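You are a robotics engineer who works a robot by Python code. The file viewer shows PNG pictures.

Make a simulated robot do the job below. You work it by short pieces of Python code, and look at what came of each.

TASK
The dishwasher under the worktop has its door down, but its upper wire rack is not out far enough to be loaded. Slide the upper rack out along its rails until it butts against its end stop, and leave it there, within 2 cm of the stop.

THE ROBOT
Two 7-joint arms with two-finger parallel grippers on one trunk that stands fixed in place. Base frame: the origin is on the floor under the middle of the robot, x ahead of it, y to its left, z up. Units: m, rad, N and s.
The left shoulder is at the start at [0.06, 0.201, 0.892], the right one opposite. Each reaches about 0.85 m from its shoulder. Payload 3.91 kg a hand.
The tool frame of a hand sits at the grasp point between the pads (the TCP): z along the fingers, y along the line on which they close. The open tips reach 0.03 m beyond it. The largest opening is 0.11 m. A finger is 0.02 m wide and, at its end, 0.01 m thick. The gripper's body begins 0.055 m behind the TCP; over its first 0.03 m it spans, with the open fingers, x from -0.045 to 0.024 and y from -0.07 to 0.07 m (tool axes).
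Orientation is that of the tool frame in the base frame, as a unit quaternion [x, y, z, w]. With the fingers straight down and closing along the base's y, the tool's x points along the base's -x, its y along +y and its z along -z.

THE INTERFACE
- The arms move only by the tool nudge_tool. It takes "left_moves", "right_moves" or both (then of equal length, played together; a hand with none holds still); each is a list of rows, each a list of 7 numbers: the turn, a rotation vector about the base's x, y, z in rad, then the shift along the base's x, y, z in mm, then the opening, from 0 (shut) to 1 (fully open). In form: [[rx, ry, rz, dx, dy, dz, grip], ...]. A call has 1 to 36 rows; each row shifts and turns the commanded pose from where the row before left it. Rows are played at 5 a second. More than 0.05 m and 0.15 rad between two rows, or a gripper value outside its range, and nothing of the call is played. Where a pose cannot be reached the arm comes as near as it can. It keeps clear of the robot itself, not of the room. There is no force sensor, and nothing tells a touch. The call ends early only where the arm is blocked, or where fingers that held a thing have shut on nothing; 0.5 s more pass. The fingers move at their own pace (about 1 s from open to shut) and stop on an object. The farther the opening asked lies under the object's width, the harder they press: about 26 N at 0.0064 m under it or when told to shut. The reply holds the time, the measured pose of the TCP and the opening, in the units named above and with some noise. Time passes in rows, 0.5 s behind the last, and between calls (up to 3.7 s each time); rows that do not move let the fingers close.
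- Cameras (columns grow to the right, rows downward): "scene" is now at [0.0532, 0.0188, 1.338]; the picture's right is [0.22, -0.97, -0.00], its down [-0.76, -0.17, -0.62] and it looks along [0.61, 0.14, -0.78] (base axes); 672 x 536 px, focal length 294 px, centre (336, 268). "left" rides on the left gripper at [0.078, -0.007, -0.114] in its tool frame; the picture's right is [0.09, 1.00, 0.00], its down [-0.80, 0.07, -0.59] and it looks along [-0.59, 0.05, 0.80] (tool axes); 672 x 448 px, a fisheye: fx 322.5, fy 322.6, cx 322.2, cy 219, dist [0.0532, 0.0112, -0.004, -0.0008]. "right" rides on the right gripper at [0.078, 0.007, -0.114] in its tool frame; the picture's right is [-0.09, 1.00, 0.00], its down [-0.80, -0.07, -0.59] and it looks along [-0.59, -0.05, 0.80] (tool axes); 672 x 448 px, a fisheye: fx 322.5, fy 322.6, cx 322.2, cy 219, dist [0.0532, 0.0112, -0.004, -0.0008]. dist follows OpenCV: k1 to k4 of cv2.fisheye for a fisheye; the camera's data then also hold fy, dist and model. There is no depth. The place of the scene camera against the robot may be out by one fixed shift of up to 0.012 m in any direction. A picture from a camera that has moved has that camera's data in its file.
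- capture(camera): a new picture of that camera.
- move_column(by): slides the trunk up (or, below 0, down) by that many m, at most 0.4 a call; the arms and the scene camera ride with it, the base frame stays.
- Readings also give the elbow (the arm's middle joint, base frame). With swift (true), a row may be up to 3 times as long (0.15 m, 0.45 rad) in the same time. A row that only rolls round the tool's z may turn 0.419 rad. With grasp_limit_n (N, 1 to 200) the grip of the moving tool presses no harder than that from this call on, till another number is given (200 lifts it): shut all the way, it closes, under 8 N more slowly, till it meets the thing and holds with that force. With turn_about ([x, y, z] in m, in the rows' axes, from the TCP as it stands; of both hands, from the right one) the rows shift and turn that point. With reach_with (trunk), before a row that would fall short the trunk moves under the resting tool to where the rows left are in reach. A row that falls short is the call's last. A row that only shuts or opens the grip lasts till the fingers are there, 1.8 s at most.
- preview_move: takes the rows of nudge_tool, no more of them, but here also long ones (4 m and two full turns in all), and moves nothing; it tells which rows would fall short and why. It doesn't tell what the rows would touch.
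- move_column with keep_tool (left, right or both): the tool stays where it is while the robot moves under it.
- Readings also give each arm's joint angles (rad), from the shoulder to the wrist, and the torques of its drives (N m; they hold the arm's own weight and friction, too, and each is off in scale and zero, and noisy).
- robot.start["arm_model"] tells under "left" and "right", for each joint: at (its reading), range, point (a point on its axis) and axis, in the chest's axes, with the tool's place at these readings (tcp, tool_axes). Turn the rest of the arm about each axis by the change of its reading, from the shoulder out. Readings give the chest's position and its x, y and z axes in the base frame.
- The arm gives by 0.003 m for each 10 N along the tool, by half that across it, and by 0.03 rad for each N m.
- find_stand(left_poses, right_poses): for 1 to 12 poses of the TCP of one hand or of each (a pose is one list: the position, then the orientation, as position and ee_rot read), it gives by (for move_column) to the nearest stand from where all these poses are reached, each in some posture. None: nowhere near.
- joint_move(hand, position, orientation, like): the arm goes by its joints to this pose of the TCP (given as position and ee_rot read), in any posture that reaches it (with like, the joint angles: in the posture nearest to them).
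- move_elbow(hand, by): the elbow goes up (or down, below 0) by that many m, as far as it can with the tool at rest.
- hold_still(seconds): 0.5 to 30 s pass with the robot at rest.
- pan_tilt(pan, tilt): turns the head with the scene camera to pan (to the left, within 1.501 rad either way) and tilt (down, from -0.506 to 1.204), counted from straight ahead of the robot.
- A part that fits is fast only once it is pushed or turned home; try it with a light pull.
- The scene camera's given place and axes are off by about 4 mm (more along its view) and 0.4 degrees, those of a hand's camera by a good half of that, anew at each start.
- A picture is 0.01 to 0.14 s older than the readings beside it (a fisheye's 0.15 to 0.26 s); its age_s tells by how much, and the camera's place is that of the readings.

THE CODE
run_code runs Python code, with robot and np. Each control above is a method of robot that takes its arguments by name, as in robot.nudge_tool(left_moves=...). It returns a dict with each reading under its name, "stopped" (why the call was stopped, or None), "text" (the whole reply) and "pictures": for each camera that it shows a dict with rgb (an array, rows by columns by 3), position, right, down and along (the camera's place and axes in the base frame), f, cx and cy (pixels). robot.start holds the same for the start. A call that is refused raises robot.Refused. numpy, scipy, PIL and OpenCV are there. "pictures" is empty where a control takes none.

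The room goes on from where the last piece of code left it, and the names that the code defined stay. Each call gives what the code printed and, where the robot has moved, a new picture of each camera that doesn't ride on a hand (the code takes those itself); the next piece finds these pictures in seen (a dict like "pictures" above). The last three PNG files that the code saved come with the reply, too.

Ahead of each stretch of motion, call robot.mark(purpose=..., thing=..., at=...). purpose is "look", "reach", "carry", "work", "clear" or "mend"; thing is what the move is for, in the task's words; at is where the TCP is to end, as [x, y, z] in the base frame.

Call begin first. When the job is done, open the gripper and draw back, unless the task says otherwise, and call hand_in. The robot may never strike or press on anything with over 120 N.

Request:
begin()

```text
The code runs in /workdir/runs/start0.
t: 0.0
left_position: [0.3962, 0.3714, 0.8073]
left_ee_rot: [0.0, 1.0, 0.0, -0.001]
left_opening: 0.1101
left_joint angles: [0.312, 0.253, -0.031, 1.841, -0.394, 0.963, -0.129]
left_joint torques: [-3.24, -7.86, 2.55, -5.59, -0.03, -0.01, -0.06]
left_elbow: [0.1403, 0.3401, 1.1889]
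right_position: [0.3148, -0.3248, 0.8243]
right_ee_rot: [-0.001, 1.0, 0.0, -0.001]
right_opening: 0.1099
right_joint angles: [0.127, -0.005, -0.138, 2.136, -0.417, 0.958, -0.031]
right_joint torques: [-1.0, -5.87, 1.26, -5.59, -0.11, 0.09, 0.0]
right_elbow: [0.0581, -0.3191, 1.2054]
trunk travel left (down, up): [-0.336, 0.254]
chest position: [0.0012, -0.0, 0.8927]
chest axes: [[1.0, 0.0, -0.0012], [0.0, 1.0, -0.0001], [0.0012, 0.0001, 1.0]]
head pan, tilt: [0.223, 0.899]
at 0 s; pictures: scene
```

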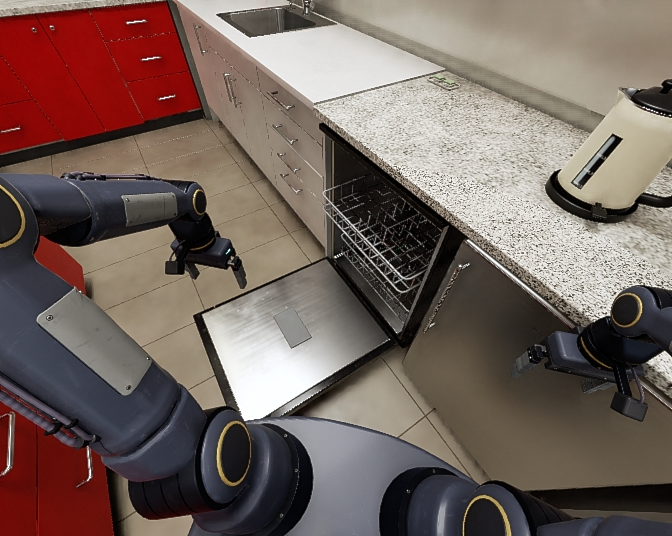

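```python
from PIL import Image
import json
print(robot.start.keys())
for k,v in robot.start.items():
    if k not in('pictures',): print(k, v)
P={}
for c in ['scene','left','right']:
    r=robot.capture(camera=c)
    p=r['pictures'][c]; P[c]=p
    print(c,{k:v for k,v in p.items() if k!='rgb'})
s0=P['scene']
Image.fromarray(s0['rgb']).crop((290,110,490,370)).resize((1000,1300),Image.LANCZOS).save('a.png')
Image.fromarray(P['left']['rgb']).save('b.png')
Image.fromarray(P['right']['rgb']).save('c.png')
```

```text
dict_keys(['stopped', 'text', 't', 'left_position', 'left_ee_rot', 'left_opening', 'left_joint angles', 'left_joint torques', 'left_elbow', 'right_position', 'right_ee_rot', 'right_opening', 'right_joint angles', 'right_joint torques', 'right_elbow', 'trunk travel left (down, up)', 'chest position', 'chest axes', 'head pan, tilt', 'pictures', 'arm_model'])
stopped None
text t: 0.0
left_position: [0.3962, 0.3714, 0.8073]
left_ee_rot: [0.0, 1.0, 0.0, -0.001]
left_opening: 0.1101
left_joint angles: [0.312, 0.253, -0.031, 1.841, -0.394, 0.963, -0.129]
left_joint torques: [-3.24, -7.86, 2.55, -5.59, -0.03, -0.01, -0.06]
left_elbow: [0.1403, 0.3401, 1.1889]
right_position: [0.3148, -0.3248, 0.8243]
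right_ee_rot: [-0.001, 1.0, 0.0, -0.001]
right_opening: 0.1099
right_joint angles: [0.127, -0.005, -0.138, 2.136, -0.417, 0.958, -0.031]
right_joint torques: [-1.0, -5.87, 1.26, -5.59, -0.11, 0.09, 0.0]
right_elbow: [0.0581, -0.3191, 1.2054]
trunk travel left (down, up): [-0.336, 0.254]
chest position: [0.0012, -0.0, 0.8927]
chest axes: [[1.0, 0.0, -0.0012], [0.0, 1.0, -0.0001], [0.0012, 0.0001, 1.0]]
head pan, tilt: [0.223, 0.899]
t 0.0
left_position [0.3962, 0.3714, 0.8073]
left_ee_rot [0.0, 1.0, 0.0, -0.001]
left_opening 0.1101
left_joint angles [0.312, 0.253, -0.031, 1.841, -0.394, 0.963, -0.129]
left_joint torques [-3.24, -7.86, 2.55, -5.59, -0.03, -0.01, -0.06]
left_elbow [0.1403, 0.3401, 1.1889]
right_position [0.3148, -0.3248, 0.8243]
right_ee_rot [-0.001, 1.0, 0.0, -0.001]
right_opening 0.1099
right_joint angles [0.127, -0.005, -0.138, 2.136, -0.417, 0.958, -0.031]
right_joint torques [-1.0, -5.87, 1.26, -5.59, -0.11, 0.09, 0.0]
right_elbow [0.0581, -0.3191, 1.2054]
trunk travel left (down, up) [-0.336, 0.254]
chest position [0.0012, -0.0, 0.8927]
chest axes [[1.0, 0.0, -0.0012], [0.0, 1.0, -0.0001], [0.0012, 0.0001, 1.0]]
head pan, tilt [0.223, 0.899]
arm_model {'left': {'at': [0.31172, 0.25255, -0.03194, 1.84202, -0.39444, 0.96325, -0.12881], 'range': [[-2.25147, 2.25147], [-1.46608, 2.05949], [-2.56563, 2.56563], [0.03491, 2.6529], [-2.86234, 2.86234], [-2.00713, 2.00713], [-3.00197, 3.00197]], 'point': [[0.0591, 0.1461, -0.1509], [0.0589, 0.2013, 0.0003], [0.083, 0.2423, 0.0899], [0.139, 0.3378, 0.299], [0.2203, 0.3484, 0.2421], [0.3932, 0.3707, 0.1212], [0.3933, 0.3707, 0.0512]], 'axis': [[-0.0011, 0.3428, 0.9394], [-0.3064, 0.8941, -0.3266], [-0.2367, -0.4039, -0.8836], [-0.3356, 0.8875, -0.3158], [-0.815, -0.1055, 0.5698], [-0.1284, 0.9917, 0.0], [-0.0012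, -0.0001, 1.0]], 'slides': [False, False, False, False, False, False, False], 'tcp': [0.3935, 0.3708, -0.0838], 'tool_axes': [[-1.0, 0.0001, -0.0012], [0.0001, 1.0, 0.0001], [0.0012, 0.0001, -1.0]]}, 'right': {'at': [0.12793, -0.00454, -0.13771, 2.13576, -0.41731, 0.95766, -0.03211], 'range': [[-2.25147, 2.25147], [-1.46608, 2.05949], [-2.56563, 2.56563], [0.03491, 2.6529], [-2.86234, 2.86234], [-2.00713, 2.00713], [-3.00197, 3.00197]], 'point': [[0.0591, -0.1463, -0.1509], [0.0589, -0.2015, 0.0003], [0.0584, -0.2362, 0.0955], [0.057, -0.3173, 0.3178], [0.1387, -0.3199, 0.2605], [0.3123, -0.3254, 0.1386], [0.3124, -0.3254, 0.0686]], 'axis': [[0.0011, 0.343, -0.9393], [0.1272, 0.9317, 0.3404], [-0.0056, -0.3425, 0.9395], [0.2621, 0.9062, 0.3319], [0.8181, -0.0262, -0.5745], [0.0321, 0.9995, 0.0002], [0.0011, 0.0001, -1.0]], 'slides': [False, False, False, False, False, False, False], 'tcp': [0.3125, -0.3254, -0.0664], 'tool_axes': [[-1.0, 0.0001, -0.0011], [0.0001, 1.0, 0.0001], [0.0011, 0.0001, -1.0]]}}
scene {'position': array([0.0532, 0.0188, 1.338 ]), 'right': array([ 2.222e-01, -9.750e-01, -1.000e-04]), 'down': array([-0.764 , -0.1741, -0.6212]), 'along': array([ 0.6057,  0.1382, -0.7836]), 'f': 294.0, 'cx': 336.0, 'cy': 268.0, 'age_s': 0.046}
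left {'position': array([0.319 , 0.3641, 0.9219]), 'right': array([-0.0887,  0.996 ,  0.001 ]), 'down': array([0.8024, 0.0709, 0.5926]), 'along': array([ 0.5902,  0.0534, -0.8055]), 'f': 322.5, 'cx': 322.2, 'cy': 219.0, 'fy': 322.6, 'dist': array([ 0.0532,  0.0112, -0.004 , -0.0008]), 'model': 'fisheye', 'age_s': 0.193}
right {'position': array([ 0.2366, -0.3183,  0.9386]), 'right': array([8.780e-02, 9.961e-01, 9.000e-04]), 'down': array([ 0.8026, -0.0713,  0.5923]), 'along': array([ 0.5901, -0.0512, -0.8057]), 'f': 322.5, 'cx': 322.2, 'cy': 219.0, 'fy': 322.6, 'dist': array([ 0.0532,  0.0112, -0.004 , -0.0008]), 'model': 'fisheye', 'age_s': 0.206}
at 0 s; pictures: a.png, b.png, c.png
```

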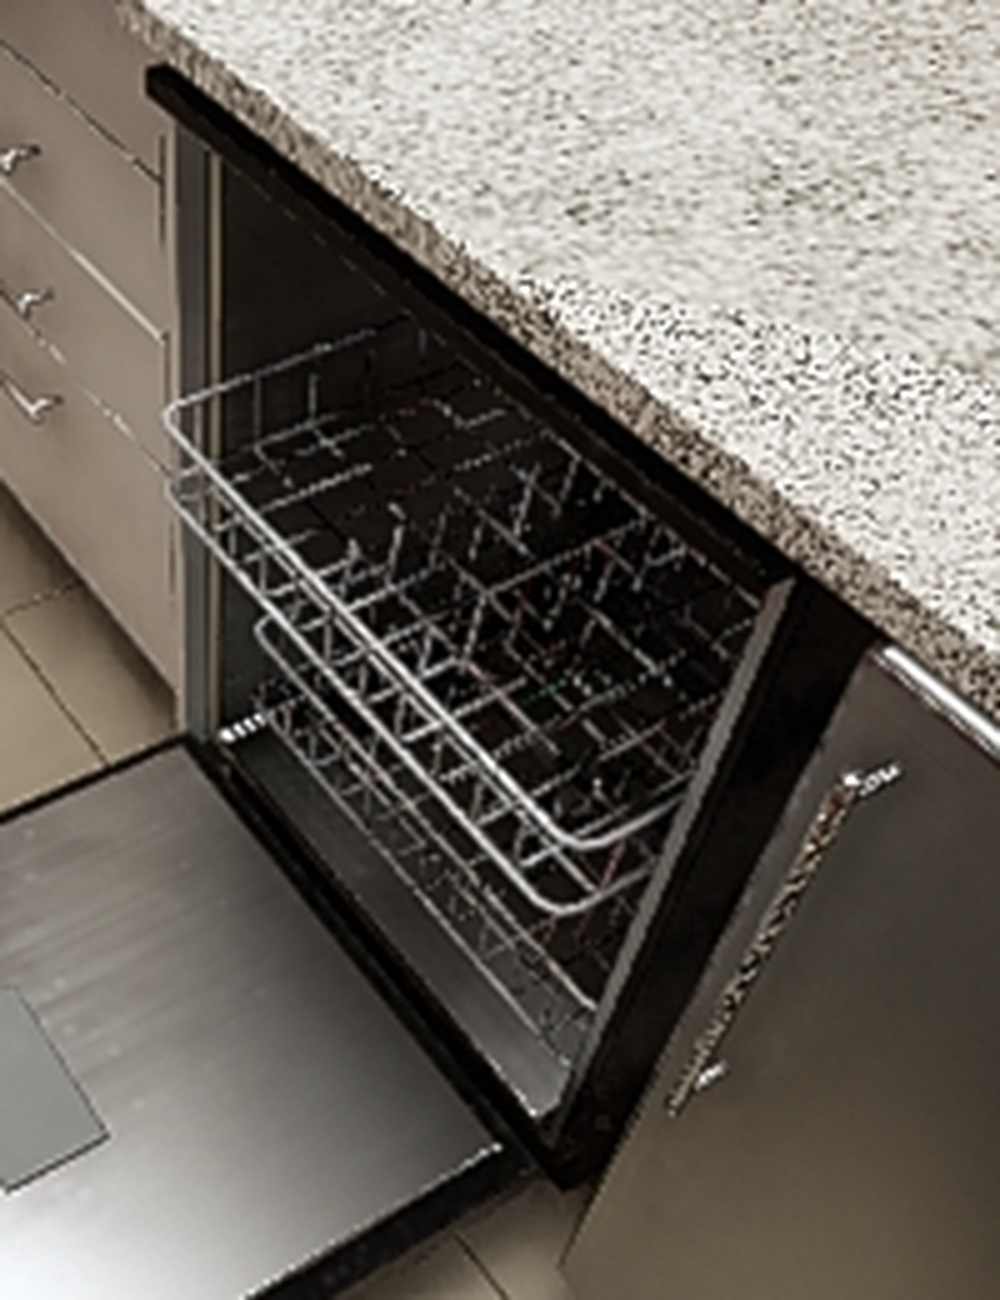

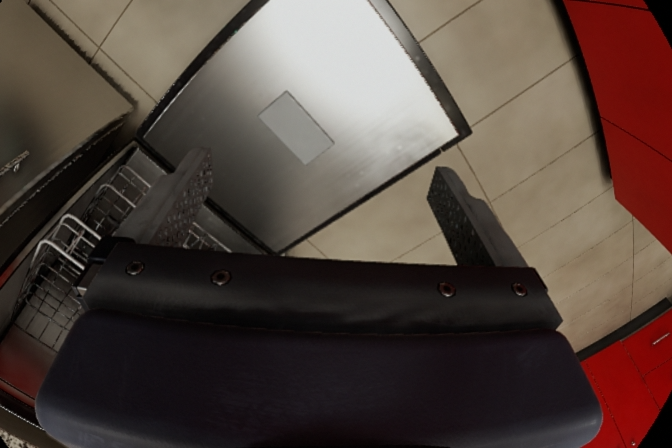

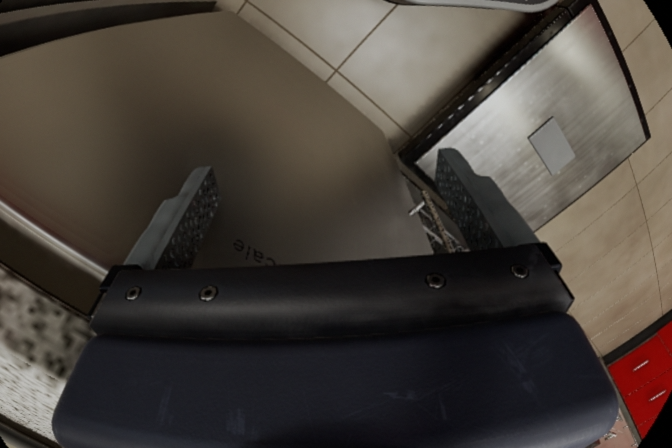

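```python
import cv2
from PIL import ImageDraw
def ray(p,u,v):
    if p.get('model')=='fisheye':
        K=np.array([[p['f'],0,p['cx']],[0,p['fy'],p['cy']],[0,0,1]])
        xd=(u-p['cx'])/p['f']; yd=(v-p['cy'])/p['fy']
        td=np.hypot(xd,yd); t=td; k=p['dist']
        for _ in range(30):
            t=t-(t*(1+k[0]*t**2+k[1]*t**4+k[2]*t**6+k[3]*t**8)-td)/(1+3*k[0]*t**2+5*k[1]*t**4+7*k[2]*t**6+9*k[3]*t**8)
        x,y,z=np.sin(t)*xd/td,np.sin(t)*yd/td,np.cos(t)
    else:
        x,y,z=(u-p['cx'])/p['f'],(v-p['cy'])/p['f'],1
    d=x*np.array(p['right'])+y*np.array(p['down'])+z*np.array(p['along'])
    return np.array(p['position']),d/np.linalg.norm(d)
def proj(p,X):
    d=np.array(X)-np.array(p['position'])
    x,y,z=d@p['right'],d@p['down'],d@p['along']
    if p.get('model')=='fisheye':
        r=np.hypot(x,y); t=np.arctan2(r,z); k=p['dist']
        td=t*(1+k[0]*t**2+k[1]*t**4+k[2]*t**6+k[3]*t**8)
        return np.array([p['cx']+p['f']*td*x/r,p['cy']+p['fy']*td*y/r])
    return np.array([p['cx']+p['f']*x/z,p['cy']+p['f']*y/z])
def tri(*rs):
    A=np.zeros((3,3));b=np.zeros(3)
    for o,d in rs:
        M=np.eye(3)-np.outer(d,d);A+=M;b+=M@o
    X=np.linalg.solve(A,b)
    return X,[float(np.linalg.norm(np.cross(X-o,d))) for o,d in rs]
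def onz(r,z):
    o,d=r; return o+d*(z-o[2])/d[2]
def crop(p,box,s,name,gamma=1.0,pts=None,lines=None):
    im=(255*(p['rgb']/255.)**gamma).astype(np.uint8)
    im=Image.fromarray(im).crop(box).resize(((box[2]-box[0])*s,(box[3]-box[1])*s),Image.BICUBIC)
    d=ImageDraw.Draw(im)
    f=lambda u,v:((u+.5-box[0])*s,(v+.5-box[1])*s)
    for u in range((box[0]//20+1)*20,box[2],20):
        x,_=f(u,0); d.line([x,0,x,8],fill='yellow'); d.text((x+2,8),str(u),fill='yellow')
    for v in range((box[1]//20+1)*20,box[3],20):
        _,y=f(0,v); d.line([0,y,8,y],fill='yellow'); d.text((10,y-5),str(v),fill='yellow')
    for X in (pts or []):
        x,y=f(*proj(p,X)); d.ellipse([x-3,y-3,x+3,y+3],outline='lime')
    for A,B in (lines or []):
        q=[f(*proj(p,np.array(A)*(1-t)+np.array(B)*t)) for t in np.linspace(0,1,20)]
        d.line(q,fill='lime')
    im.save(name)
crop(P['left'],(0,120,200,380),5,'a.png',0.7)
crop(P['scene'],(180,230,440,440),4,'b.png',0.8)
crop(P['right'],(380,0,672,260),4,'c.png',0.8)
```

```text
at 0 s; pictures: a.png, b.png, c.png
```

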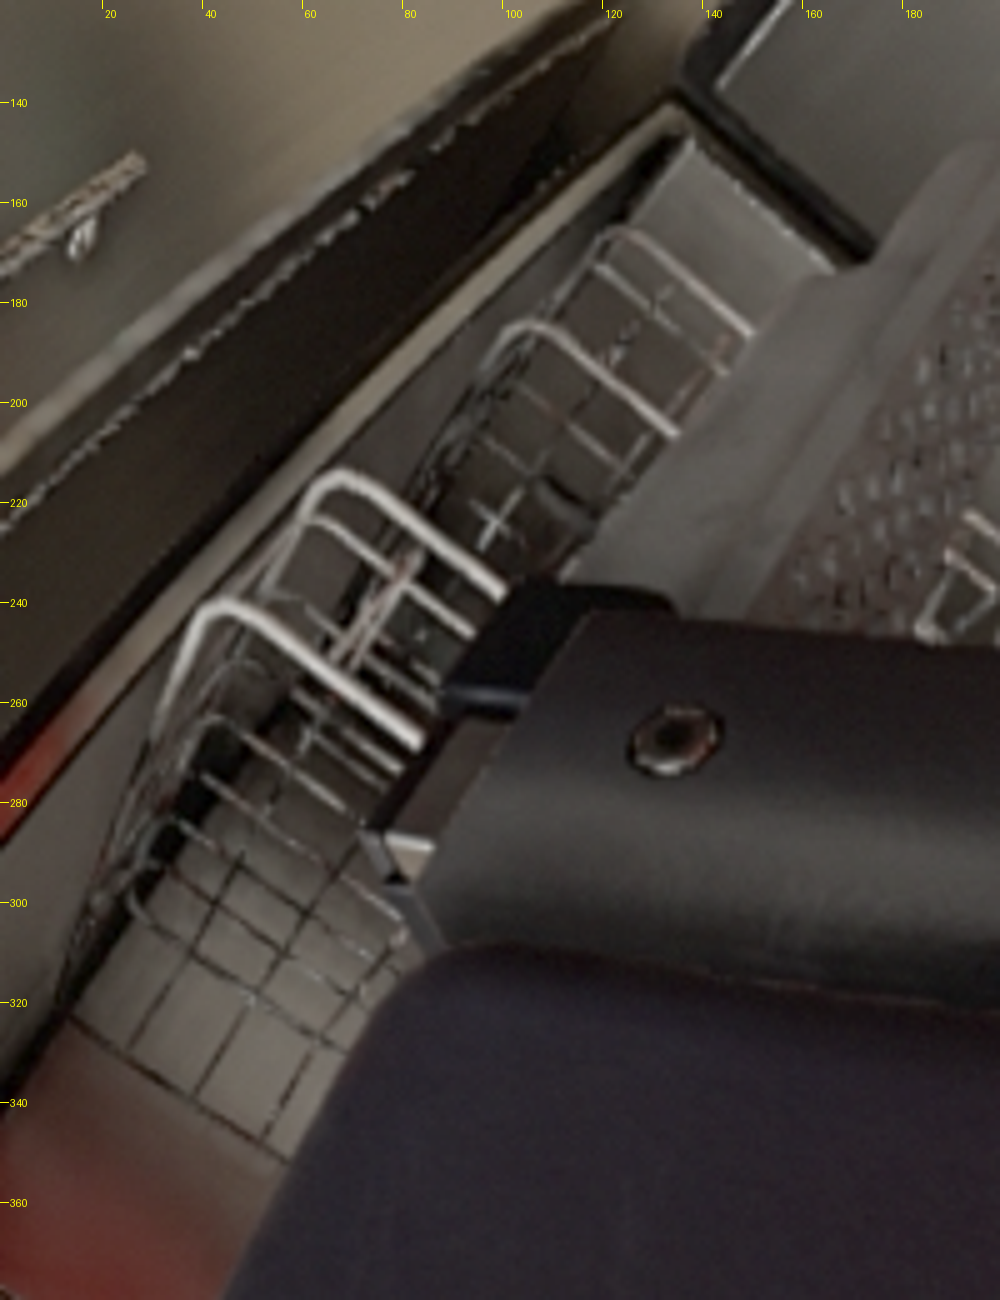

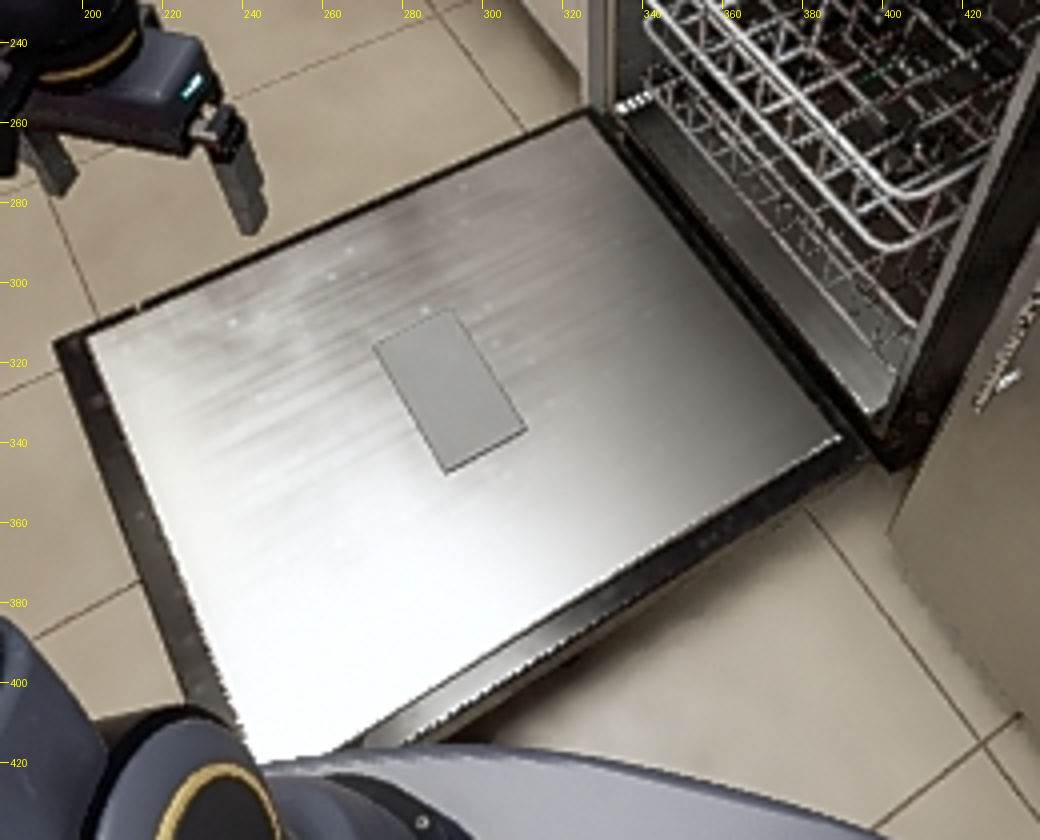

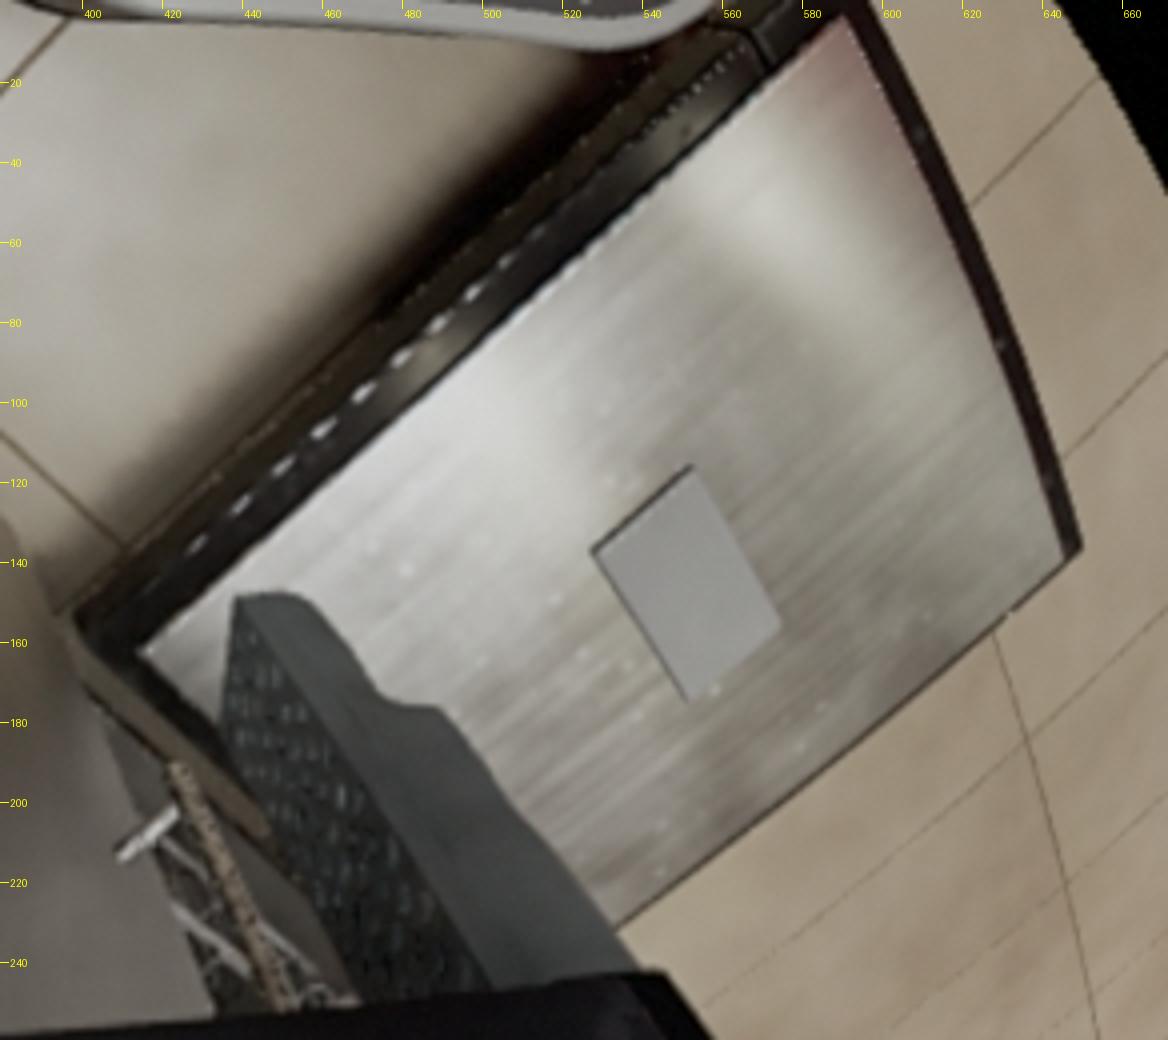

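```python
S,L,R_=P['scene'],P['left'],P['right']
pts={
'door hinge near':[(S,389.5,338.5),(L,143,137.5),(R_,414.5,162.5)],
'door far outer':[(S,201,313.5),(L,459,134),(R_,645,138.5)],
'door hinge far':[(S,326.5,258),(L,279,253)],
'disp1':[(S,311,336.5),(L,258,116),(R_,527.5,137)],
'disp2':[(S,291,347),(L,287,90),(R_,552.5,116)],
'disp3':[(S,272.8,316),(L,334,143),(R_,574.5,155.5)],
'disp4':[(S,292.5,306),(L,306,165),(R_,551,174.5)],
'rack top near':[(S,405.5,278),(L,43,240.5)],
'rack mid near':[(S,401.5,291),(L,67,215)],
}
for k,v in pts.items():
    X,e=tri(*[ray(*a) for a in v]); print(k,X.round(4),np.round(e,4))
crop(S,(310,160,450,310),8,'a.png',0.7)
```

```text
door hinge near [ 0.6452 -0.0925  0.1517] [0.0086 0.0065 0.0051]
door far outer [0.5659 0.7514 0.1669] [0.0099 0.0091 0.0035]
door hinge far [1.014  0.2891 0.1681] [0.0021 0.0021]
disp1 [0.57   0.2375 0.1693] [0.0089 0.0076 0.0049]
disp2 [0.5029 0.3052 0.1734] [0.0083 0.0061 0.0041]
disp3 [0.6259 0.4287 0.1745] [0.0103 0.008  0.0038]
disp4 [0.6968 0.3623 0.1676] [0.0087 0.0071 0.0046]
rack top near [ 0.634  -0.0707  0.603 ] [0.0026 0.0026]
rack mid near [ 0.636  -0.0713  0.528 ] [0.0027 0.0027]
at 0 s; pictures: a.png
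```

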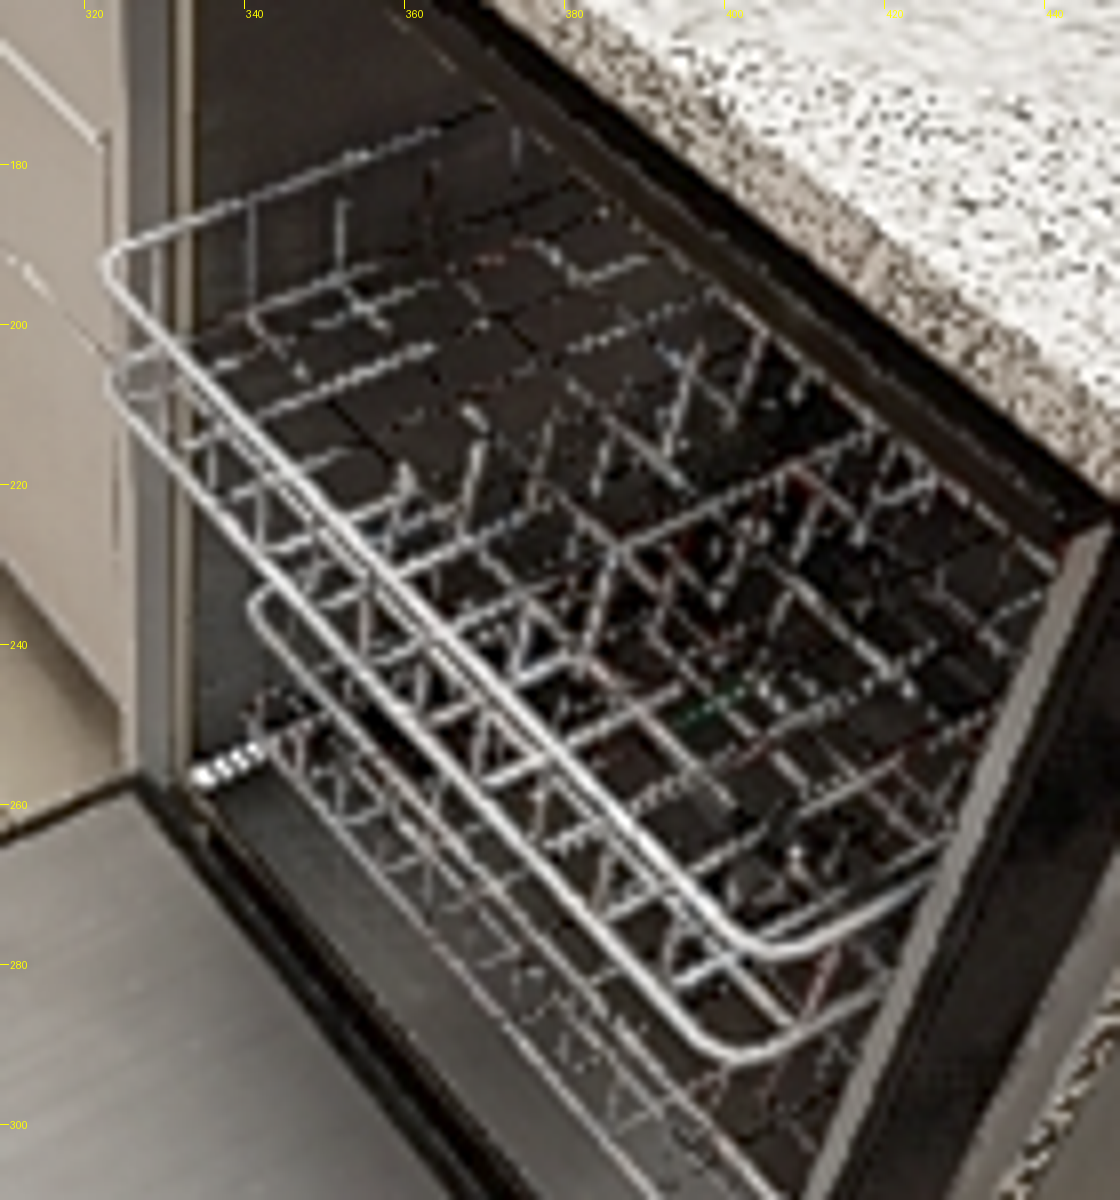

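```python
from scipy.optimize import least_squares
from scipy.spatial.transform import Rotation as Rot
def adj(p,dp,dr):
    q=dict(p);M=Rot.from_rotvec(dr).as_matrix()
    q['position']=np.array(p['position'])+dp
    for k in('right','down','along'): q[k]=M@np.array(p[k])
    return q
pts['floor1']=[(S,425.5,416),(L,100,49),(R_,335.5,70)]
names=list(pts)
X0=np.array([tri(*[ray(*a) for a in pts[k]])[0] for k in names]); print(X0[-1])
def cams(x): return {id(S):adj(S,x[0:3],x[3:6]),id(L):adj(L,x[6:9],x[9:12]),id(R_):adj(R_,x[12:15],x[15:18])}
def res(x):
    C=cams(x);X=x[18:].reshape(-1,3);r=[]
    for k,Xi in zip(names,X):
        for p,u,v in pts[k]: r+=list((proj(C[id(p)],Xi)-[u,v])/0.7)
    r+=list(x[0:3]/0.008)+list(x[3:6]/0.005)+list(x[6:9]/0.002)+list(x[9:12]/0.004)+list(x[12:15]/0.002)+list(x[15:18]/0.004)
    r+=[(X[0,2]-X[1,2])/0.004,(X[0,2]-X[2,2])/0.001,X[-1,2]/0.002]
    return np.array(r)
sol=least_squares(res,np.r_[np.zeros(18),X0.ravel()])
print(sol.x[:18].reshape(6,3).round(4),sol.cost)
X=sol.x[18:].reshape(-1,3)
for k,Xi in zip(names,X): print(k,Xi.round(4))
C=cams(sol.x);S2=C[id(S)];L2=C[id(L)]
ang=lambda d:np.degrees(np.arctan2(d[1],d[0]))
print('hinge',ang(X[2]-X[0]),'side',ang(X[1]-X[2]))
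zt=X[7,2]
a=onz(ray(S2,326,197.5),zt);b=onz(ray(S2,398.5,273),zt)
print(a,b,ang(a-b))
c=onz(ray(S2,326,189.8),zt);d=onz(ray(S2,363,176),zt);print(c,d,ang(c-d))
c2=onz(ray(S2,410,277),zt);d2=onz(ray(S2,425,269.5),zt);print(c2,d2,ang(c2-d2))
for z in (0.88,0.9,0.92):
    e=onz(ray(S2,314,104),z);f=onz(ray(S2,575,315),z);print('worktop',e,f,ang(e-f))
```

```text
[ 0.41059833 -0.29044644  0.0020856 ]
[[ 0.0027 -0.009  -0.0019]
 [-0.0058 -0.0016  0.0024]
 [-0.0012  0.0003  0.001 ]
 [ 0.0012  0.0028 -0.0037]
 [ 0.001   0.0003 -0.0007]
 [-0.0038 -0.003  -0.0015]] 9.164554960356384
door hinge near [ 0.6465 -0.0997  0.1505]
door far outer [0.5712 0.7509 0.1548]
door hinge far [1.0289 0.2842 0.1504]
disp1 [0.5726 0.2312 0.1649]
disp2 [0.5048 0.2996 0.1685]
disp3 [0.6292 0.4229 0.1698]
disp4 [0.7002 0.3565 0.1626]
rack top near [ 0.6415 -0.0838  0.5947]
rack mid near [ 0.6441 -0.0849  0.5171]
floor1 [ 4.120e-01 -2.982e-01 -2.000e-04]
hinge 45.11524090704853 side 134.44012245342267
[0.96935444 0.25671163 0.59466302] [ 0.65577352 -0.06042954  0.59466302] 45.32341542157423
[1.01734745 0.26885055 0.59466302] [1.14693673 0.13811113 0.59466302] 134.74686809970277
[ 0.64814121 -0.09725489  0.59466302] [ 0.6895357  -0.14210059  0.59466302] 132.70832544434575
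worktop [1.11494908 0.3313252  0.88      ] [ 0.40252791 -0.34647036  0.88      ] 43.57325032068741
worktop [1.06851079 0.31722554 0.9       ] [ 0.38732738 -0.3308505   0.9       ] 43.57325032068742
worktop [1.02207251 0.30312589 0.92      ] [ 0.37212685 -0.31523063  0.92      ] 43.573250320687414
at 0 s; pictures: none, as the robot has not moved
```

```python
th=np.radians(44.9)
E=np.array([np.cos(th),np.sin(th),0]);N=np.array([-np.sin(th),np.cos(th),0]);Z=np.array([0,0,1.])
W=lambda s,n,z:s*E+n*N+z*Z
loc=lambda X:np.array([np.dot(X,E),np.dot(X,N),X[2]])
print(loc(a),loc(b),loc(c),loc(c2),loc(X[0]),loc(X[2]),loc(X[1]))
def Rtool(t):
    t=np.radians(t);z=-N*np.cos(t)-Z*np.sin(t);x=-E;y=np.cross(z,x)
    return Rot.from_matrix(np.c_[x,y,z])
p0=np.array(robot.start['left_position']);R0=Rot.from_quat(robot.start['left_ee_rot'])
for s,t in[(0.65,30),(0.62,30),(0.60,35),(0.58,35),(0.62,20)]:
    G=W(s,-0.504,0.597);Rg=Rtool(t);pre=G-0.1*Rg.as_matrix()[:,2]
    rows=[list((Rg*R0.inv()).as_rotvec())+list((pre-p0)*1000)+[0.4],[0,0,0]+list((G-pre)*1000)+[0.4],[0,0,0]+list(N*450)+[0.4]]
    print(s,t,robot.preview_move(left_moves=rows)['text'])
def onn(r,n):
    o,d=r;return o+d*(n-o@N)/(d@N)
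for uv in[(336,217),(342,225),(355,238),(362,246),(369.5,254),(377,262),(384.7,270),(393.5,278)]:
    print(uv,loc(onn(ray(S2,*uv),-0.507)).round(3))
```

```text
[ 0.8678378  -0.50240067  0.59466302] [ 0.42185501 -0.50569654  0.59466302] [ 0.91040168 -0.52767908  0.59466302] [ 0.39045478 -0.52639397  0.59466302] [ 0.38756518 -0.52701708  0.15053185] [ 0.92937131 -0.52498169  0.15039232] [0.93461844 0.12874016 0.15480642]
0.65 30 left hand would fall short: row 2 (row 2: joint 4 at its end (1 is at the shoulder); short by 0.009 m and 0.0 rad; another posture of the arm reaches the last pose; with reach_with the robot looks for a place from which the rows are in reach)
0.62 30 every row is in reach
0.6 35 every row is in reach
0.58 35 every row is in reach
0.62 20 every row is in reach
(336, 217) [ 0.799 -0.507  0.542]
(342, 225) [ 0.755 -0.507  0.535]
(355, 238) [ 0.664 -0.507  0.541]
(362, 246) [ 0.618 -0.507  0.539]
(369.5, 254) [ 0.572 -0.507  0.54 ]
(377, 262) [ 0.527 -0.507  0.541]
(384.7, 270) [ 0.483 -0.507  0.542]
(393.5, 278) [ 0.437 -0.507  0.549]
at 0 s; pictures: scene
```

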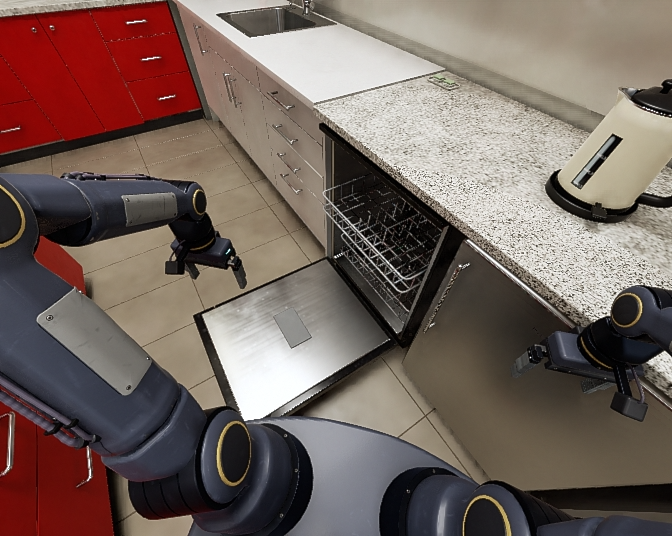

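```python
def ease(n,ramp=0.3):
    t=(np.arange(n)+0.5)/n
    v=np.minimum(1,np.minimum(t,1-t)/ramp); v=np.sin(v*np.pi/2)**1.5
    return v/v.sum()
def rows_to(dp,rv,g0,g1,n):
    w=ease(n);c=np.cumsum(w)
    return [[float(x) for x in list(rv*wi)+list(dp*1000*wi)+[np.clip(g0+(g1-g0)*ci,0,1)]] for wi,ci in zip(w,c)]
Rg=Rtool(30);zt_=Rg.as_matrix()[:,2]
G=W(0.596,-0.504,0.597);pre=G-0.10*zt_
rows=rows_to(pre-p0,(Rg*R0.inv()).as_rotvec(),1,0.4,15)
print(robot.preview_move(left_moves=rows)['text'])
robot.mark(purpose='reach',thing='upper wire rack of the dishwasher',at=[float(x) for x in G])
r=robot.nudge_tool(left_moves=rows);print(r['text']);cmd=pre.copy()
print(loc(np.array(r['left_position'])),loc(pre))
L1=robot.capture(camera='left')['pictures']['left']
crop(L1,(0,0,672,448),2,'a.png',0.7,pts=[G],lines=[(W(0.41,-0.504,0.597),W(0.89,-0.504,0.597))])
```

```text
every row is in reach
t: 4.2
left_position: [0.7157, 0.1247, 0.6457]
left_ee_rot: [-0.332, 0.799, -0.462, 0.194]
left_opening: 0.0438
left_joint angles: [0.485, 1.34, 0.616, 1.131, 0.387, 0.264, -0.175]
left_joint torques: [-5.75, -13.87, 5.26, -2.79, 0.38, 0.14, 0.03]
left_elbow: [0.3518, 0.3739, 0.9118]
right_position: [0.3146, -0.3252, 0.8243]
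right_ee_rot: [-0.001, 1.0, 0.0, -0.001]
right_opening: 0.1099
right_joint angles: [0.129, -0.007, -0.138, 2.138, -0.417, 0.958, -0.033]
right_joint torques: [-1.06, -5.73, 1.2, -5.41, -0.11, 0.08, 0.0]
right_elbow: [0.0581, -0.3191, 1.2054]
left joints allow a turn about the tool's z of: [3.84, -3.665]
trunk travel left (down, up): [-0.336, 0.254]
chest position: [0.0003, -0.0007, 0.8928]
chest axes: [[1.0, 0.0, -0.0019], [0.0, 1.0, 0.0001], [0.0019, -0.0001, 1.0]]
head pan, tilt: [0.223, 0.899]
[ 0.59498101 -0.41686231  0.6457    ] [ 0.596      -0.41739746  0.647     ]
at 4 s; pictures: scene, a.png
```

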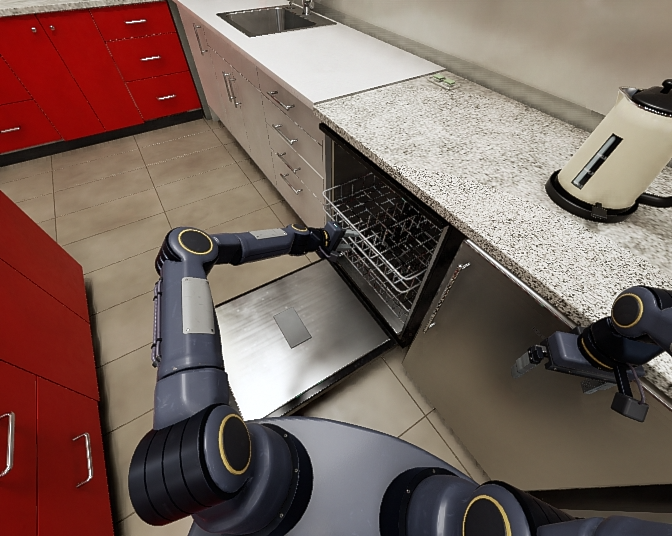

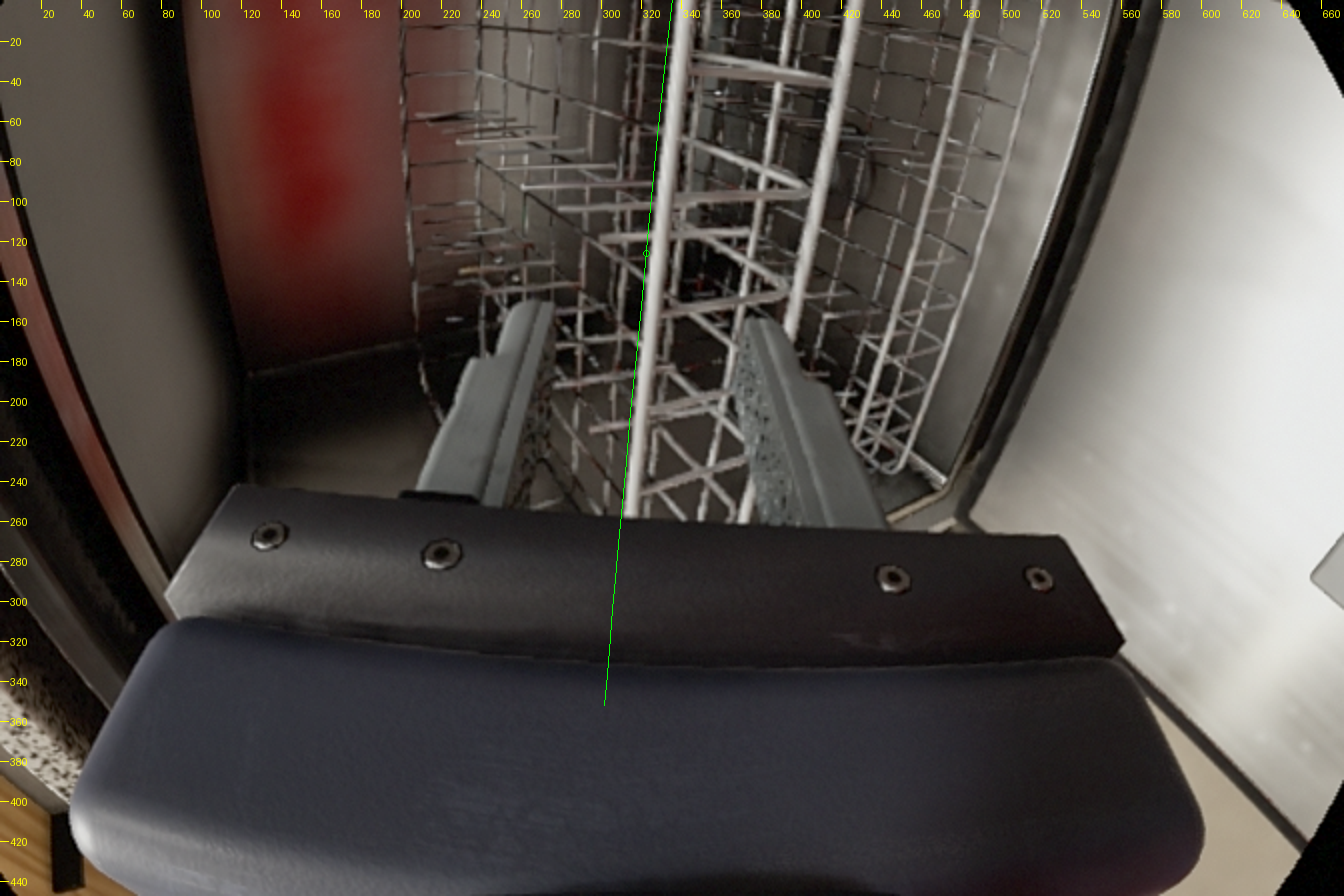

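```python
crop(L1,(280,0,460,270),5,'a.png',0.9)
g=L1['rgb'].astype(float).mean(2)
def cen(v,u0,h=7):
    us=np.arange(u0-h,u0+h+1);w=g[v,us];print(v,us[0],w.astype(int))
for v,u in[(15,341),(55,336),(128,329),(180,323),(230,318)]:cen(v,u,8)
top1=[(340.5,15),(336,55),(328.5,128),(322.5,180),(317.5,230)]
tops=[(326,197.5),(398.5,273)]
topl=[(56,249.5),(82,267.5)]
def ld(p,uv,n,z):
    o,d=ray(p,*uv);m=np.cross(d,E);m/=np.linalg.norm(m);return (W(0,n,z)-o)@m
for nm,Sx,Lx in[('adj',S2,L2),('raw',S,L)]:
    f=lambda x:[ld(L1,uv,*x)*2 for uv in top1]+[ld(Sx,uv,*x) for uv in tops]+[ld(Lx,uv,*x) for uv in topl]
    so=least_squares(f,[-0.5,0.6]);print(nm,so.x,np.round(so.fun,4))
    for uv in[(348,32),(412,39),(340,100),(400,96),(334,154),(390,147),(326,207),(365,200),(321,246),(370,231)]:
        print(uv,loc(onn(ray(L1,*uv),so.x[0]-0.003)).round(4))
```

```text
15 333 [  9   6   2  29 102 165 182 186 169 149 126  94  60  62  43  12  12]
55 328 [ 11  11   9  14  63 139 175 194 190 164 145 116  82  48  28  13  11]
128 321 [ 26  14  15  64 150 182 194 190 173 146 114  83  50  26   9  25  84]
180 315 [ 12  11  10  21  74 140 191 185 173 154 128  91  60  36  23  29  44]
230 310 [ 32  31  28  29  84 176 183 178 164 141 114  81  41  25  45  91  96]
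adj [-0.50585585  0.59141384] [ 0.0007  0.0005  0.001   0.0003  0.0008  0.0012 -0.0016 -0.0043 -0.0018]
(348, 32) [ 0.5319 -0.5089  0.5819]
(412, 39) [ 0.5321 -0.5089  0.5233]
(340, 100) [ 0.5793 -0.5089  0.5818]
(400, 96) [ 0.578  -0.5089  0.5247]
(334, 154) [ 0.622  -0.5089  0.5814]
(390, 147) [ 0.6235 -0.5089  0.5243]
(326, 207) [ 0.671  -0.5089  0.583 ]
(365, 200) [ 0.6743 -0.5089  0.5412]
(321, 246) [ 0.7149 -0.5089  0.5834]
(370, 231) [ 0.7156 -0.5089  0.5261]
raw [-0.4887757   0.60255171] [ 0.0009  0.0007  0.0011  0.0005  0.0009  0.0003 -0.0009 -0.0051 -0.0026]
(348, 32) [ 0.5305 -0.4918  0.5936]
(412, 39) [ 0.5307 -0.4918  0.5404]
(340, 100) [ 0.5736 -0.4918  0.5935]
(400, 96) [ 0.5724 -0.4918  0.5417]
(334, 154) [ 0.6123 -0.4918  0.5931]
(390, 147) [ 0.6137 -0.4918  0.5413]
(326, 207) [ 0.6569 -0.4918  0.5946]
(365, 200) [ 0.6598 -0.4918  0.5566]
(321, 246) [ 0.6967 -0.4918  0.5949]
(370, 231) [ 0.6974 -0.4918  0.543 ]
at 4 s; pictures: a.png
```

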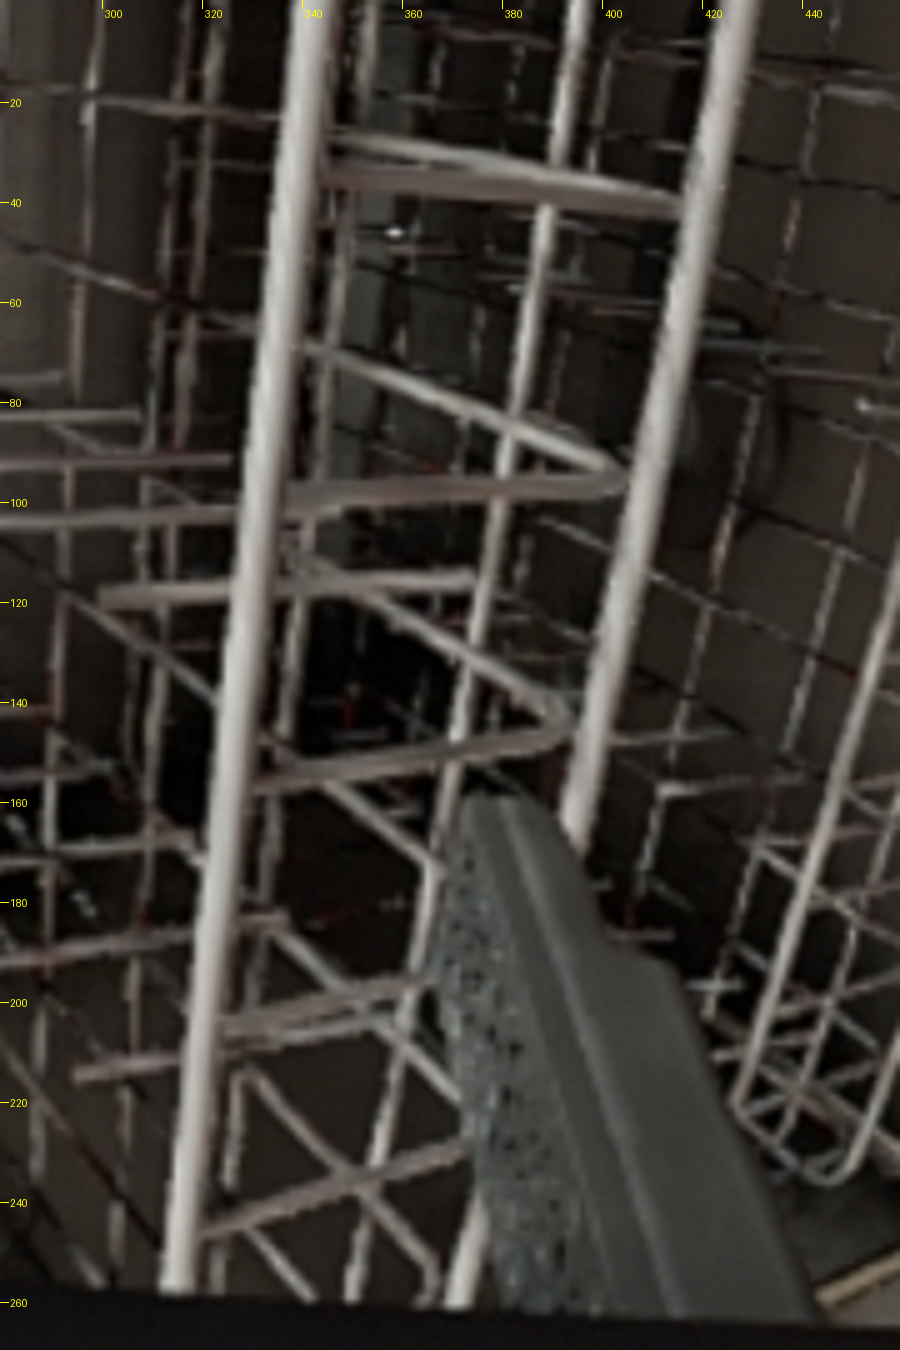

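```python
zb=loc(onn(ray(L1,404.5,120),-0.505))[2];print(zb)
B=loc(onz(ray(L1,376,115.5),zb));print('tine foot',B)
print('tine top',loc(onn(ray(L1,299.5,119.5),B[1])))
print('tine2 top',loc(onn(ray(L1,295,214.5),B[1])))
Rm=Rot.from_quat(r['left_ee_rot']).as_matrix();pp=np.array(r['left_position'])
for sx in(-.01,.01):
  for sy in(-.022,.022): print(sx,sy,proj(L1,pp+Rm@[sx,sy,0.03]))
```

```text
0.5179504841159136
tine foot [ 0.60681412 -0.54124921  0.51795048]
tine top [ 0.60394181 -0.54124921  0.59589858]
tine2 top [ 0.69740091 -0.54124921  0.59505843]
-0.01 -0.022 [280.8599049 187.557366 ]
-0.01 0.022 [364.84732005 194.09789515]
0.01 -0.022 [281.81680254 152.44270067]
0.01 0.022 [371.31031119 159.93779675]
at 4 s; pictures: none, as the robot has not moved
```

```python
wire=W(0.600,-0.504,0.5925)
G=wire-0.008*zt_
robot.mark(purpose='reach',thing='upper wire rack of the dishwasher',at=[float(x) for x in G])
rows=rows_to(G+np.array([0,0,0.001])-cmd,np.zeros(3),0.4,0.26,7)+[[0,0,0,0,0,0,0.26],[0,0,0,0,0,0,0.0]]
r=robot.nudge_tool(left_moves=rows);print(r['text']);cmd=G+np.array([0,0,0.001])
print(loc(np.array(r['left_position'])),loc(cmd))
rg=r
Lg=robot.capture(camera='left')['pictures']['left']
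crop(Lg,(0,0,672,448),2,'a.png',0.8,lines=[(W(0.41,-0.504,0.5925),W(0.89,-0.504,0.5925))])
```

```text
t: 7.1
left_position: [0.7749, 0.0706, 0.5972]
left_ee_rot: [-0.331, 0.801, -0.461, 0.191]
left_opening: 0.0
left_joint angles: [0.257, 1.604, 0.511, 0.632, 0.379, 0.424, -0.073]
left_joint torques: [-5.89, -14.6, 4.22, -4.21, 0.53, 0.16, -0.11]
left_elbow: [0.3904, 0.279, 0.8542]
right_position: [0.3143, -0.3257, 0.825]
right_ee_rot: [-0.001, 1.0, 0.0, -0.001]
right_opening: 0.1099
right_joint angles: [0.129, -0.007, -0.138, 2.138, -0.417, 0.958, -0.033]
right_joint torques: [-0.87, -6.06, 1.33, -5.09, -0.11, 0.06, 0.0]
right_elbow: [0.0562, -0.3151, 1.2104]
left joints allow a turn about the tool's z of: [3.491, -3.316]
trunk travel left (down, up): [-0.336, 0.254]
chest position: [0.0005, -0.0009, 0.8928]
chest axes: [[1.0, 0.0, -0.0021], [0.0, 1.0, 0.0003], [0.0021, -0.0003, 1.0]]
head pan, tilt: [0.223, 0.899]
[ 0.59872707 -0.49697109  0.5972    ] [ 0.6       -0.4970718  0.5975   ]
at 7 s; pictures: scene, a.png
```

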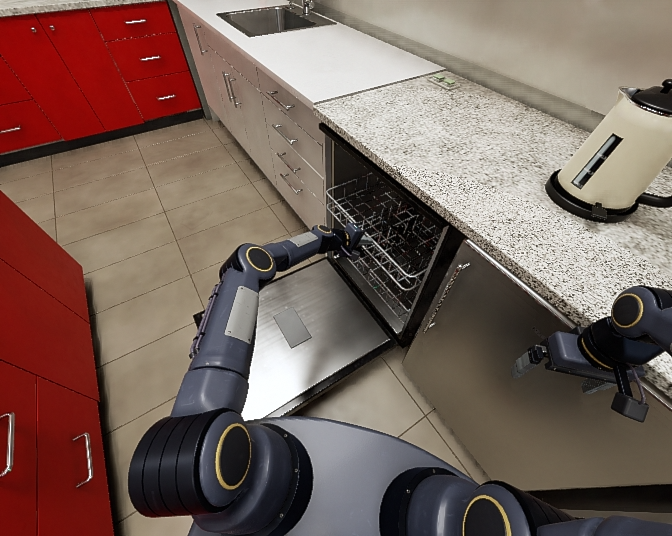

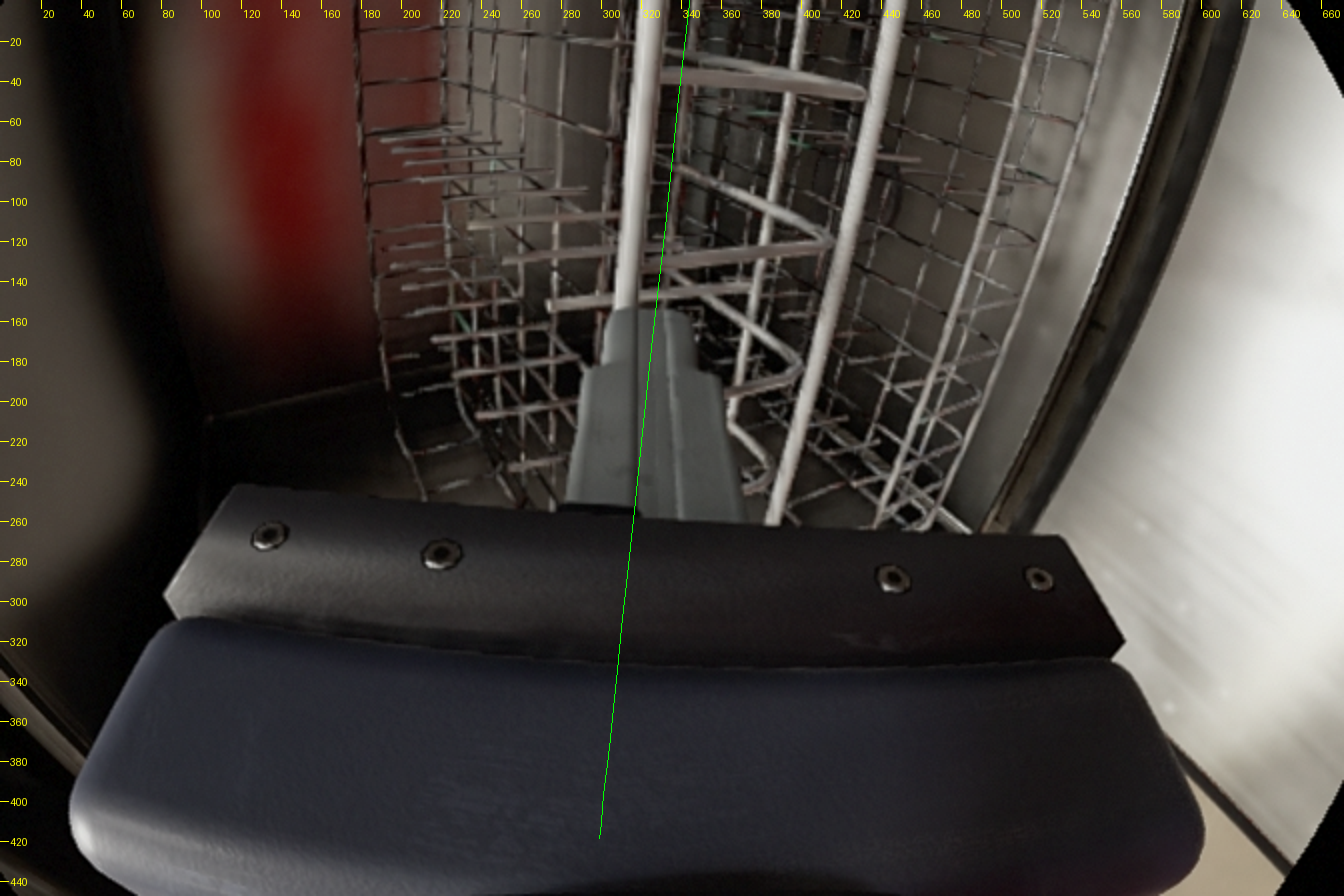

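```python
Sg=seen['scene'];print({k:v for k,v in Sg.items() if k!='rgb'})
Sg2=adj(Sg,sol.x[0:3],sol.x[3:6])
crop(Sg2,(310,160,450,310),8,'a.png',0.7,lines=[(W(0.41,-0.504,0.5925),W(0.89,-0.504,0.5925))])
Lg=robot.capture(camera='left')['pictures']['left']
crop(Lg,(240,0,480,270),4,'b.png',0.9)
for uv in[(323,10),(318,70),(312,140)]: print(loc(onz(ray(Lg,*uv),0.5925)))
for uv in[(443,20),(422,120),(388,250)]: print(loc(onz(ray(Lg,*uv),0.518)))
for uv in[(335,38),(325,131),(368,195)]: print(loc(onn(ray(Lg,*uv),-0.525)))
```

```text
{'position': array([0.0545, 0.0182, 1.3379]), 'right': array([ 2.222e-01, -9.750e-01, -8.000e-04]), 'down': array([-0.7646, -0.1738, -0.6206]), 'along': array([ 0.605 ,  0.1385, -0.7841]), 'f': 294.0, 'cx': 336.0, 'cy': 268.0, 'age_s': 0.029}
[ 0.52284457 -0.51810385  0.5925    ]
[ 0.54725582 -0.51780469  0.5925    ]
[ 0.57899308 -0.51790525  0.5925    ]
[ 0.51872781 -0.52197939  0.518     ]
[ 0.57622464 -0.52170721  0.518     ]
[ 0.67678272 -0.52165725  0.518     ]
[ 0.53446084 -0.525       0.58127733]
[ 0.57855749 -0.525       0.5815333 ]
[ 0.62375645 -0.525       0.54604566]
at 7 s; pictures: a.png, b.png
```

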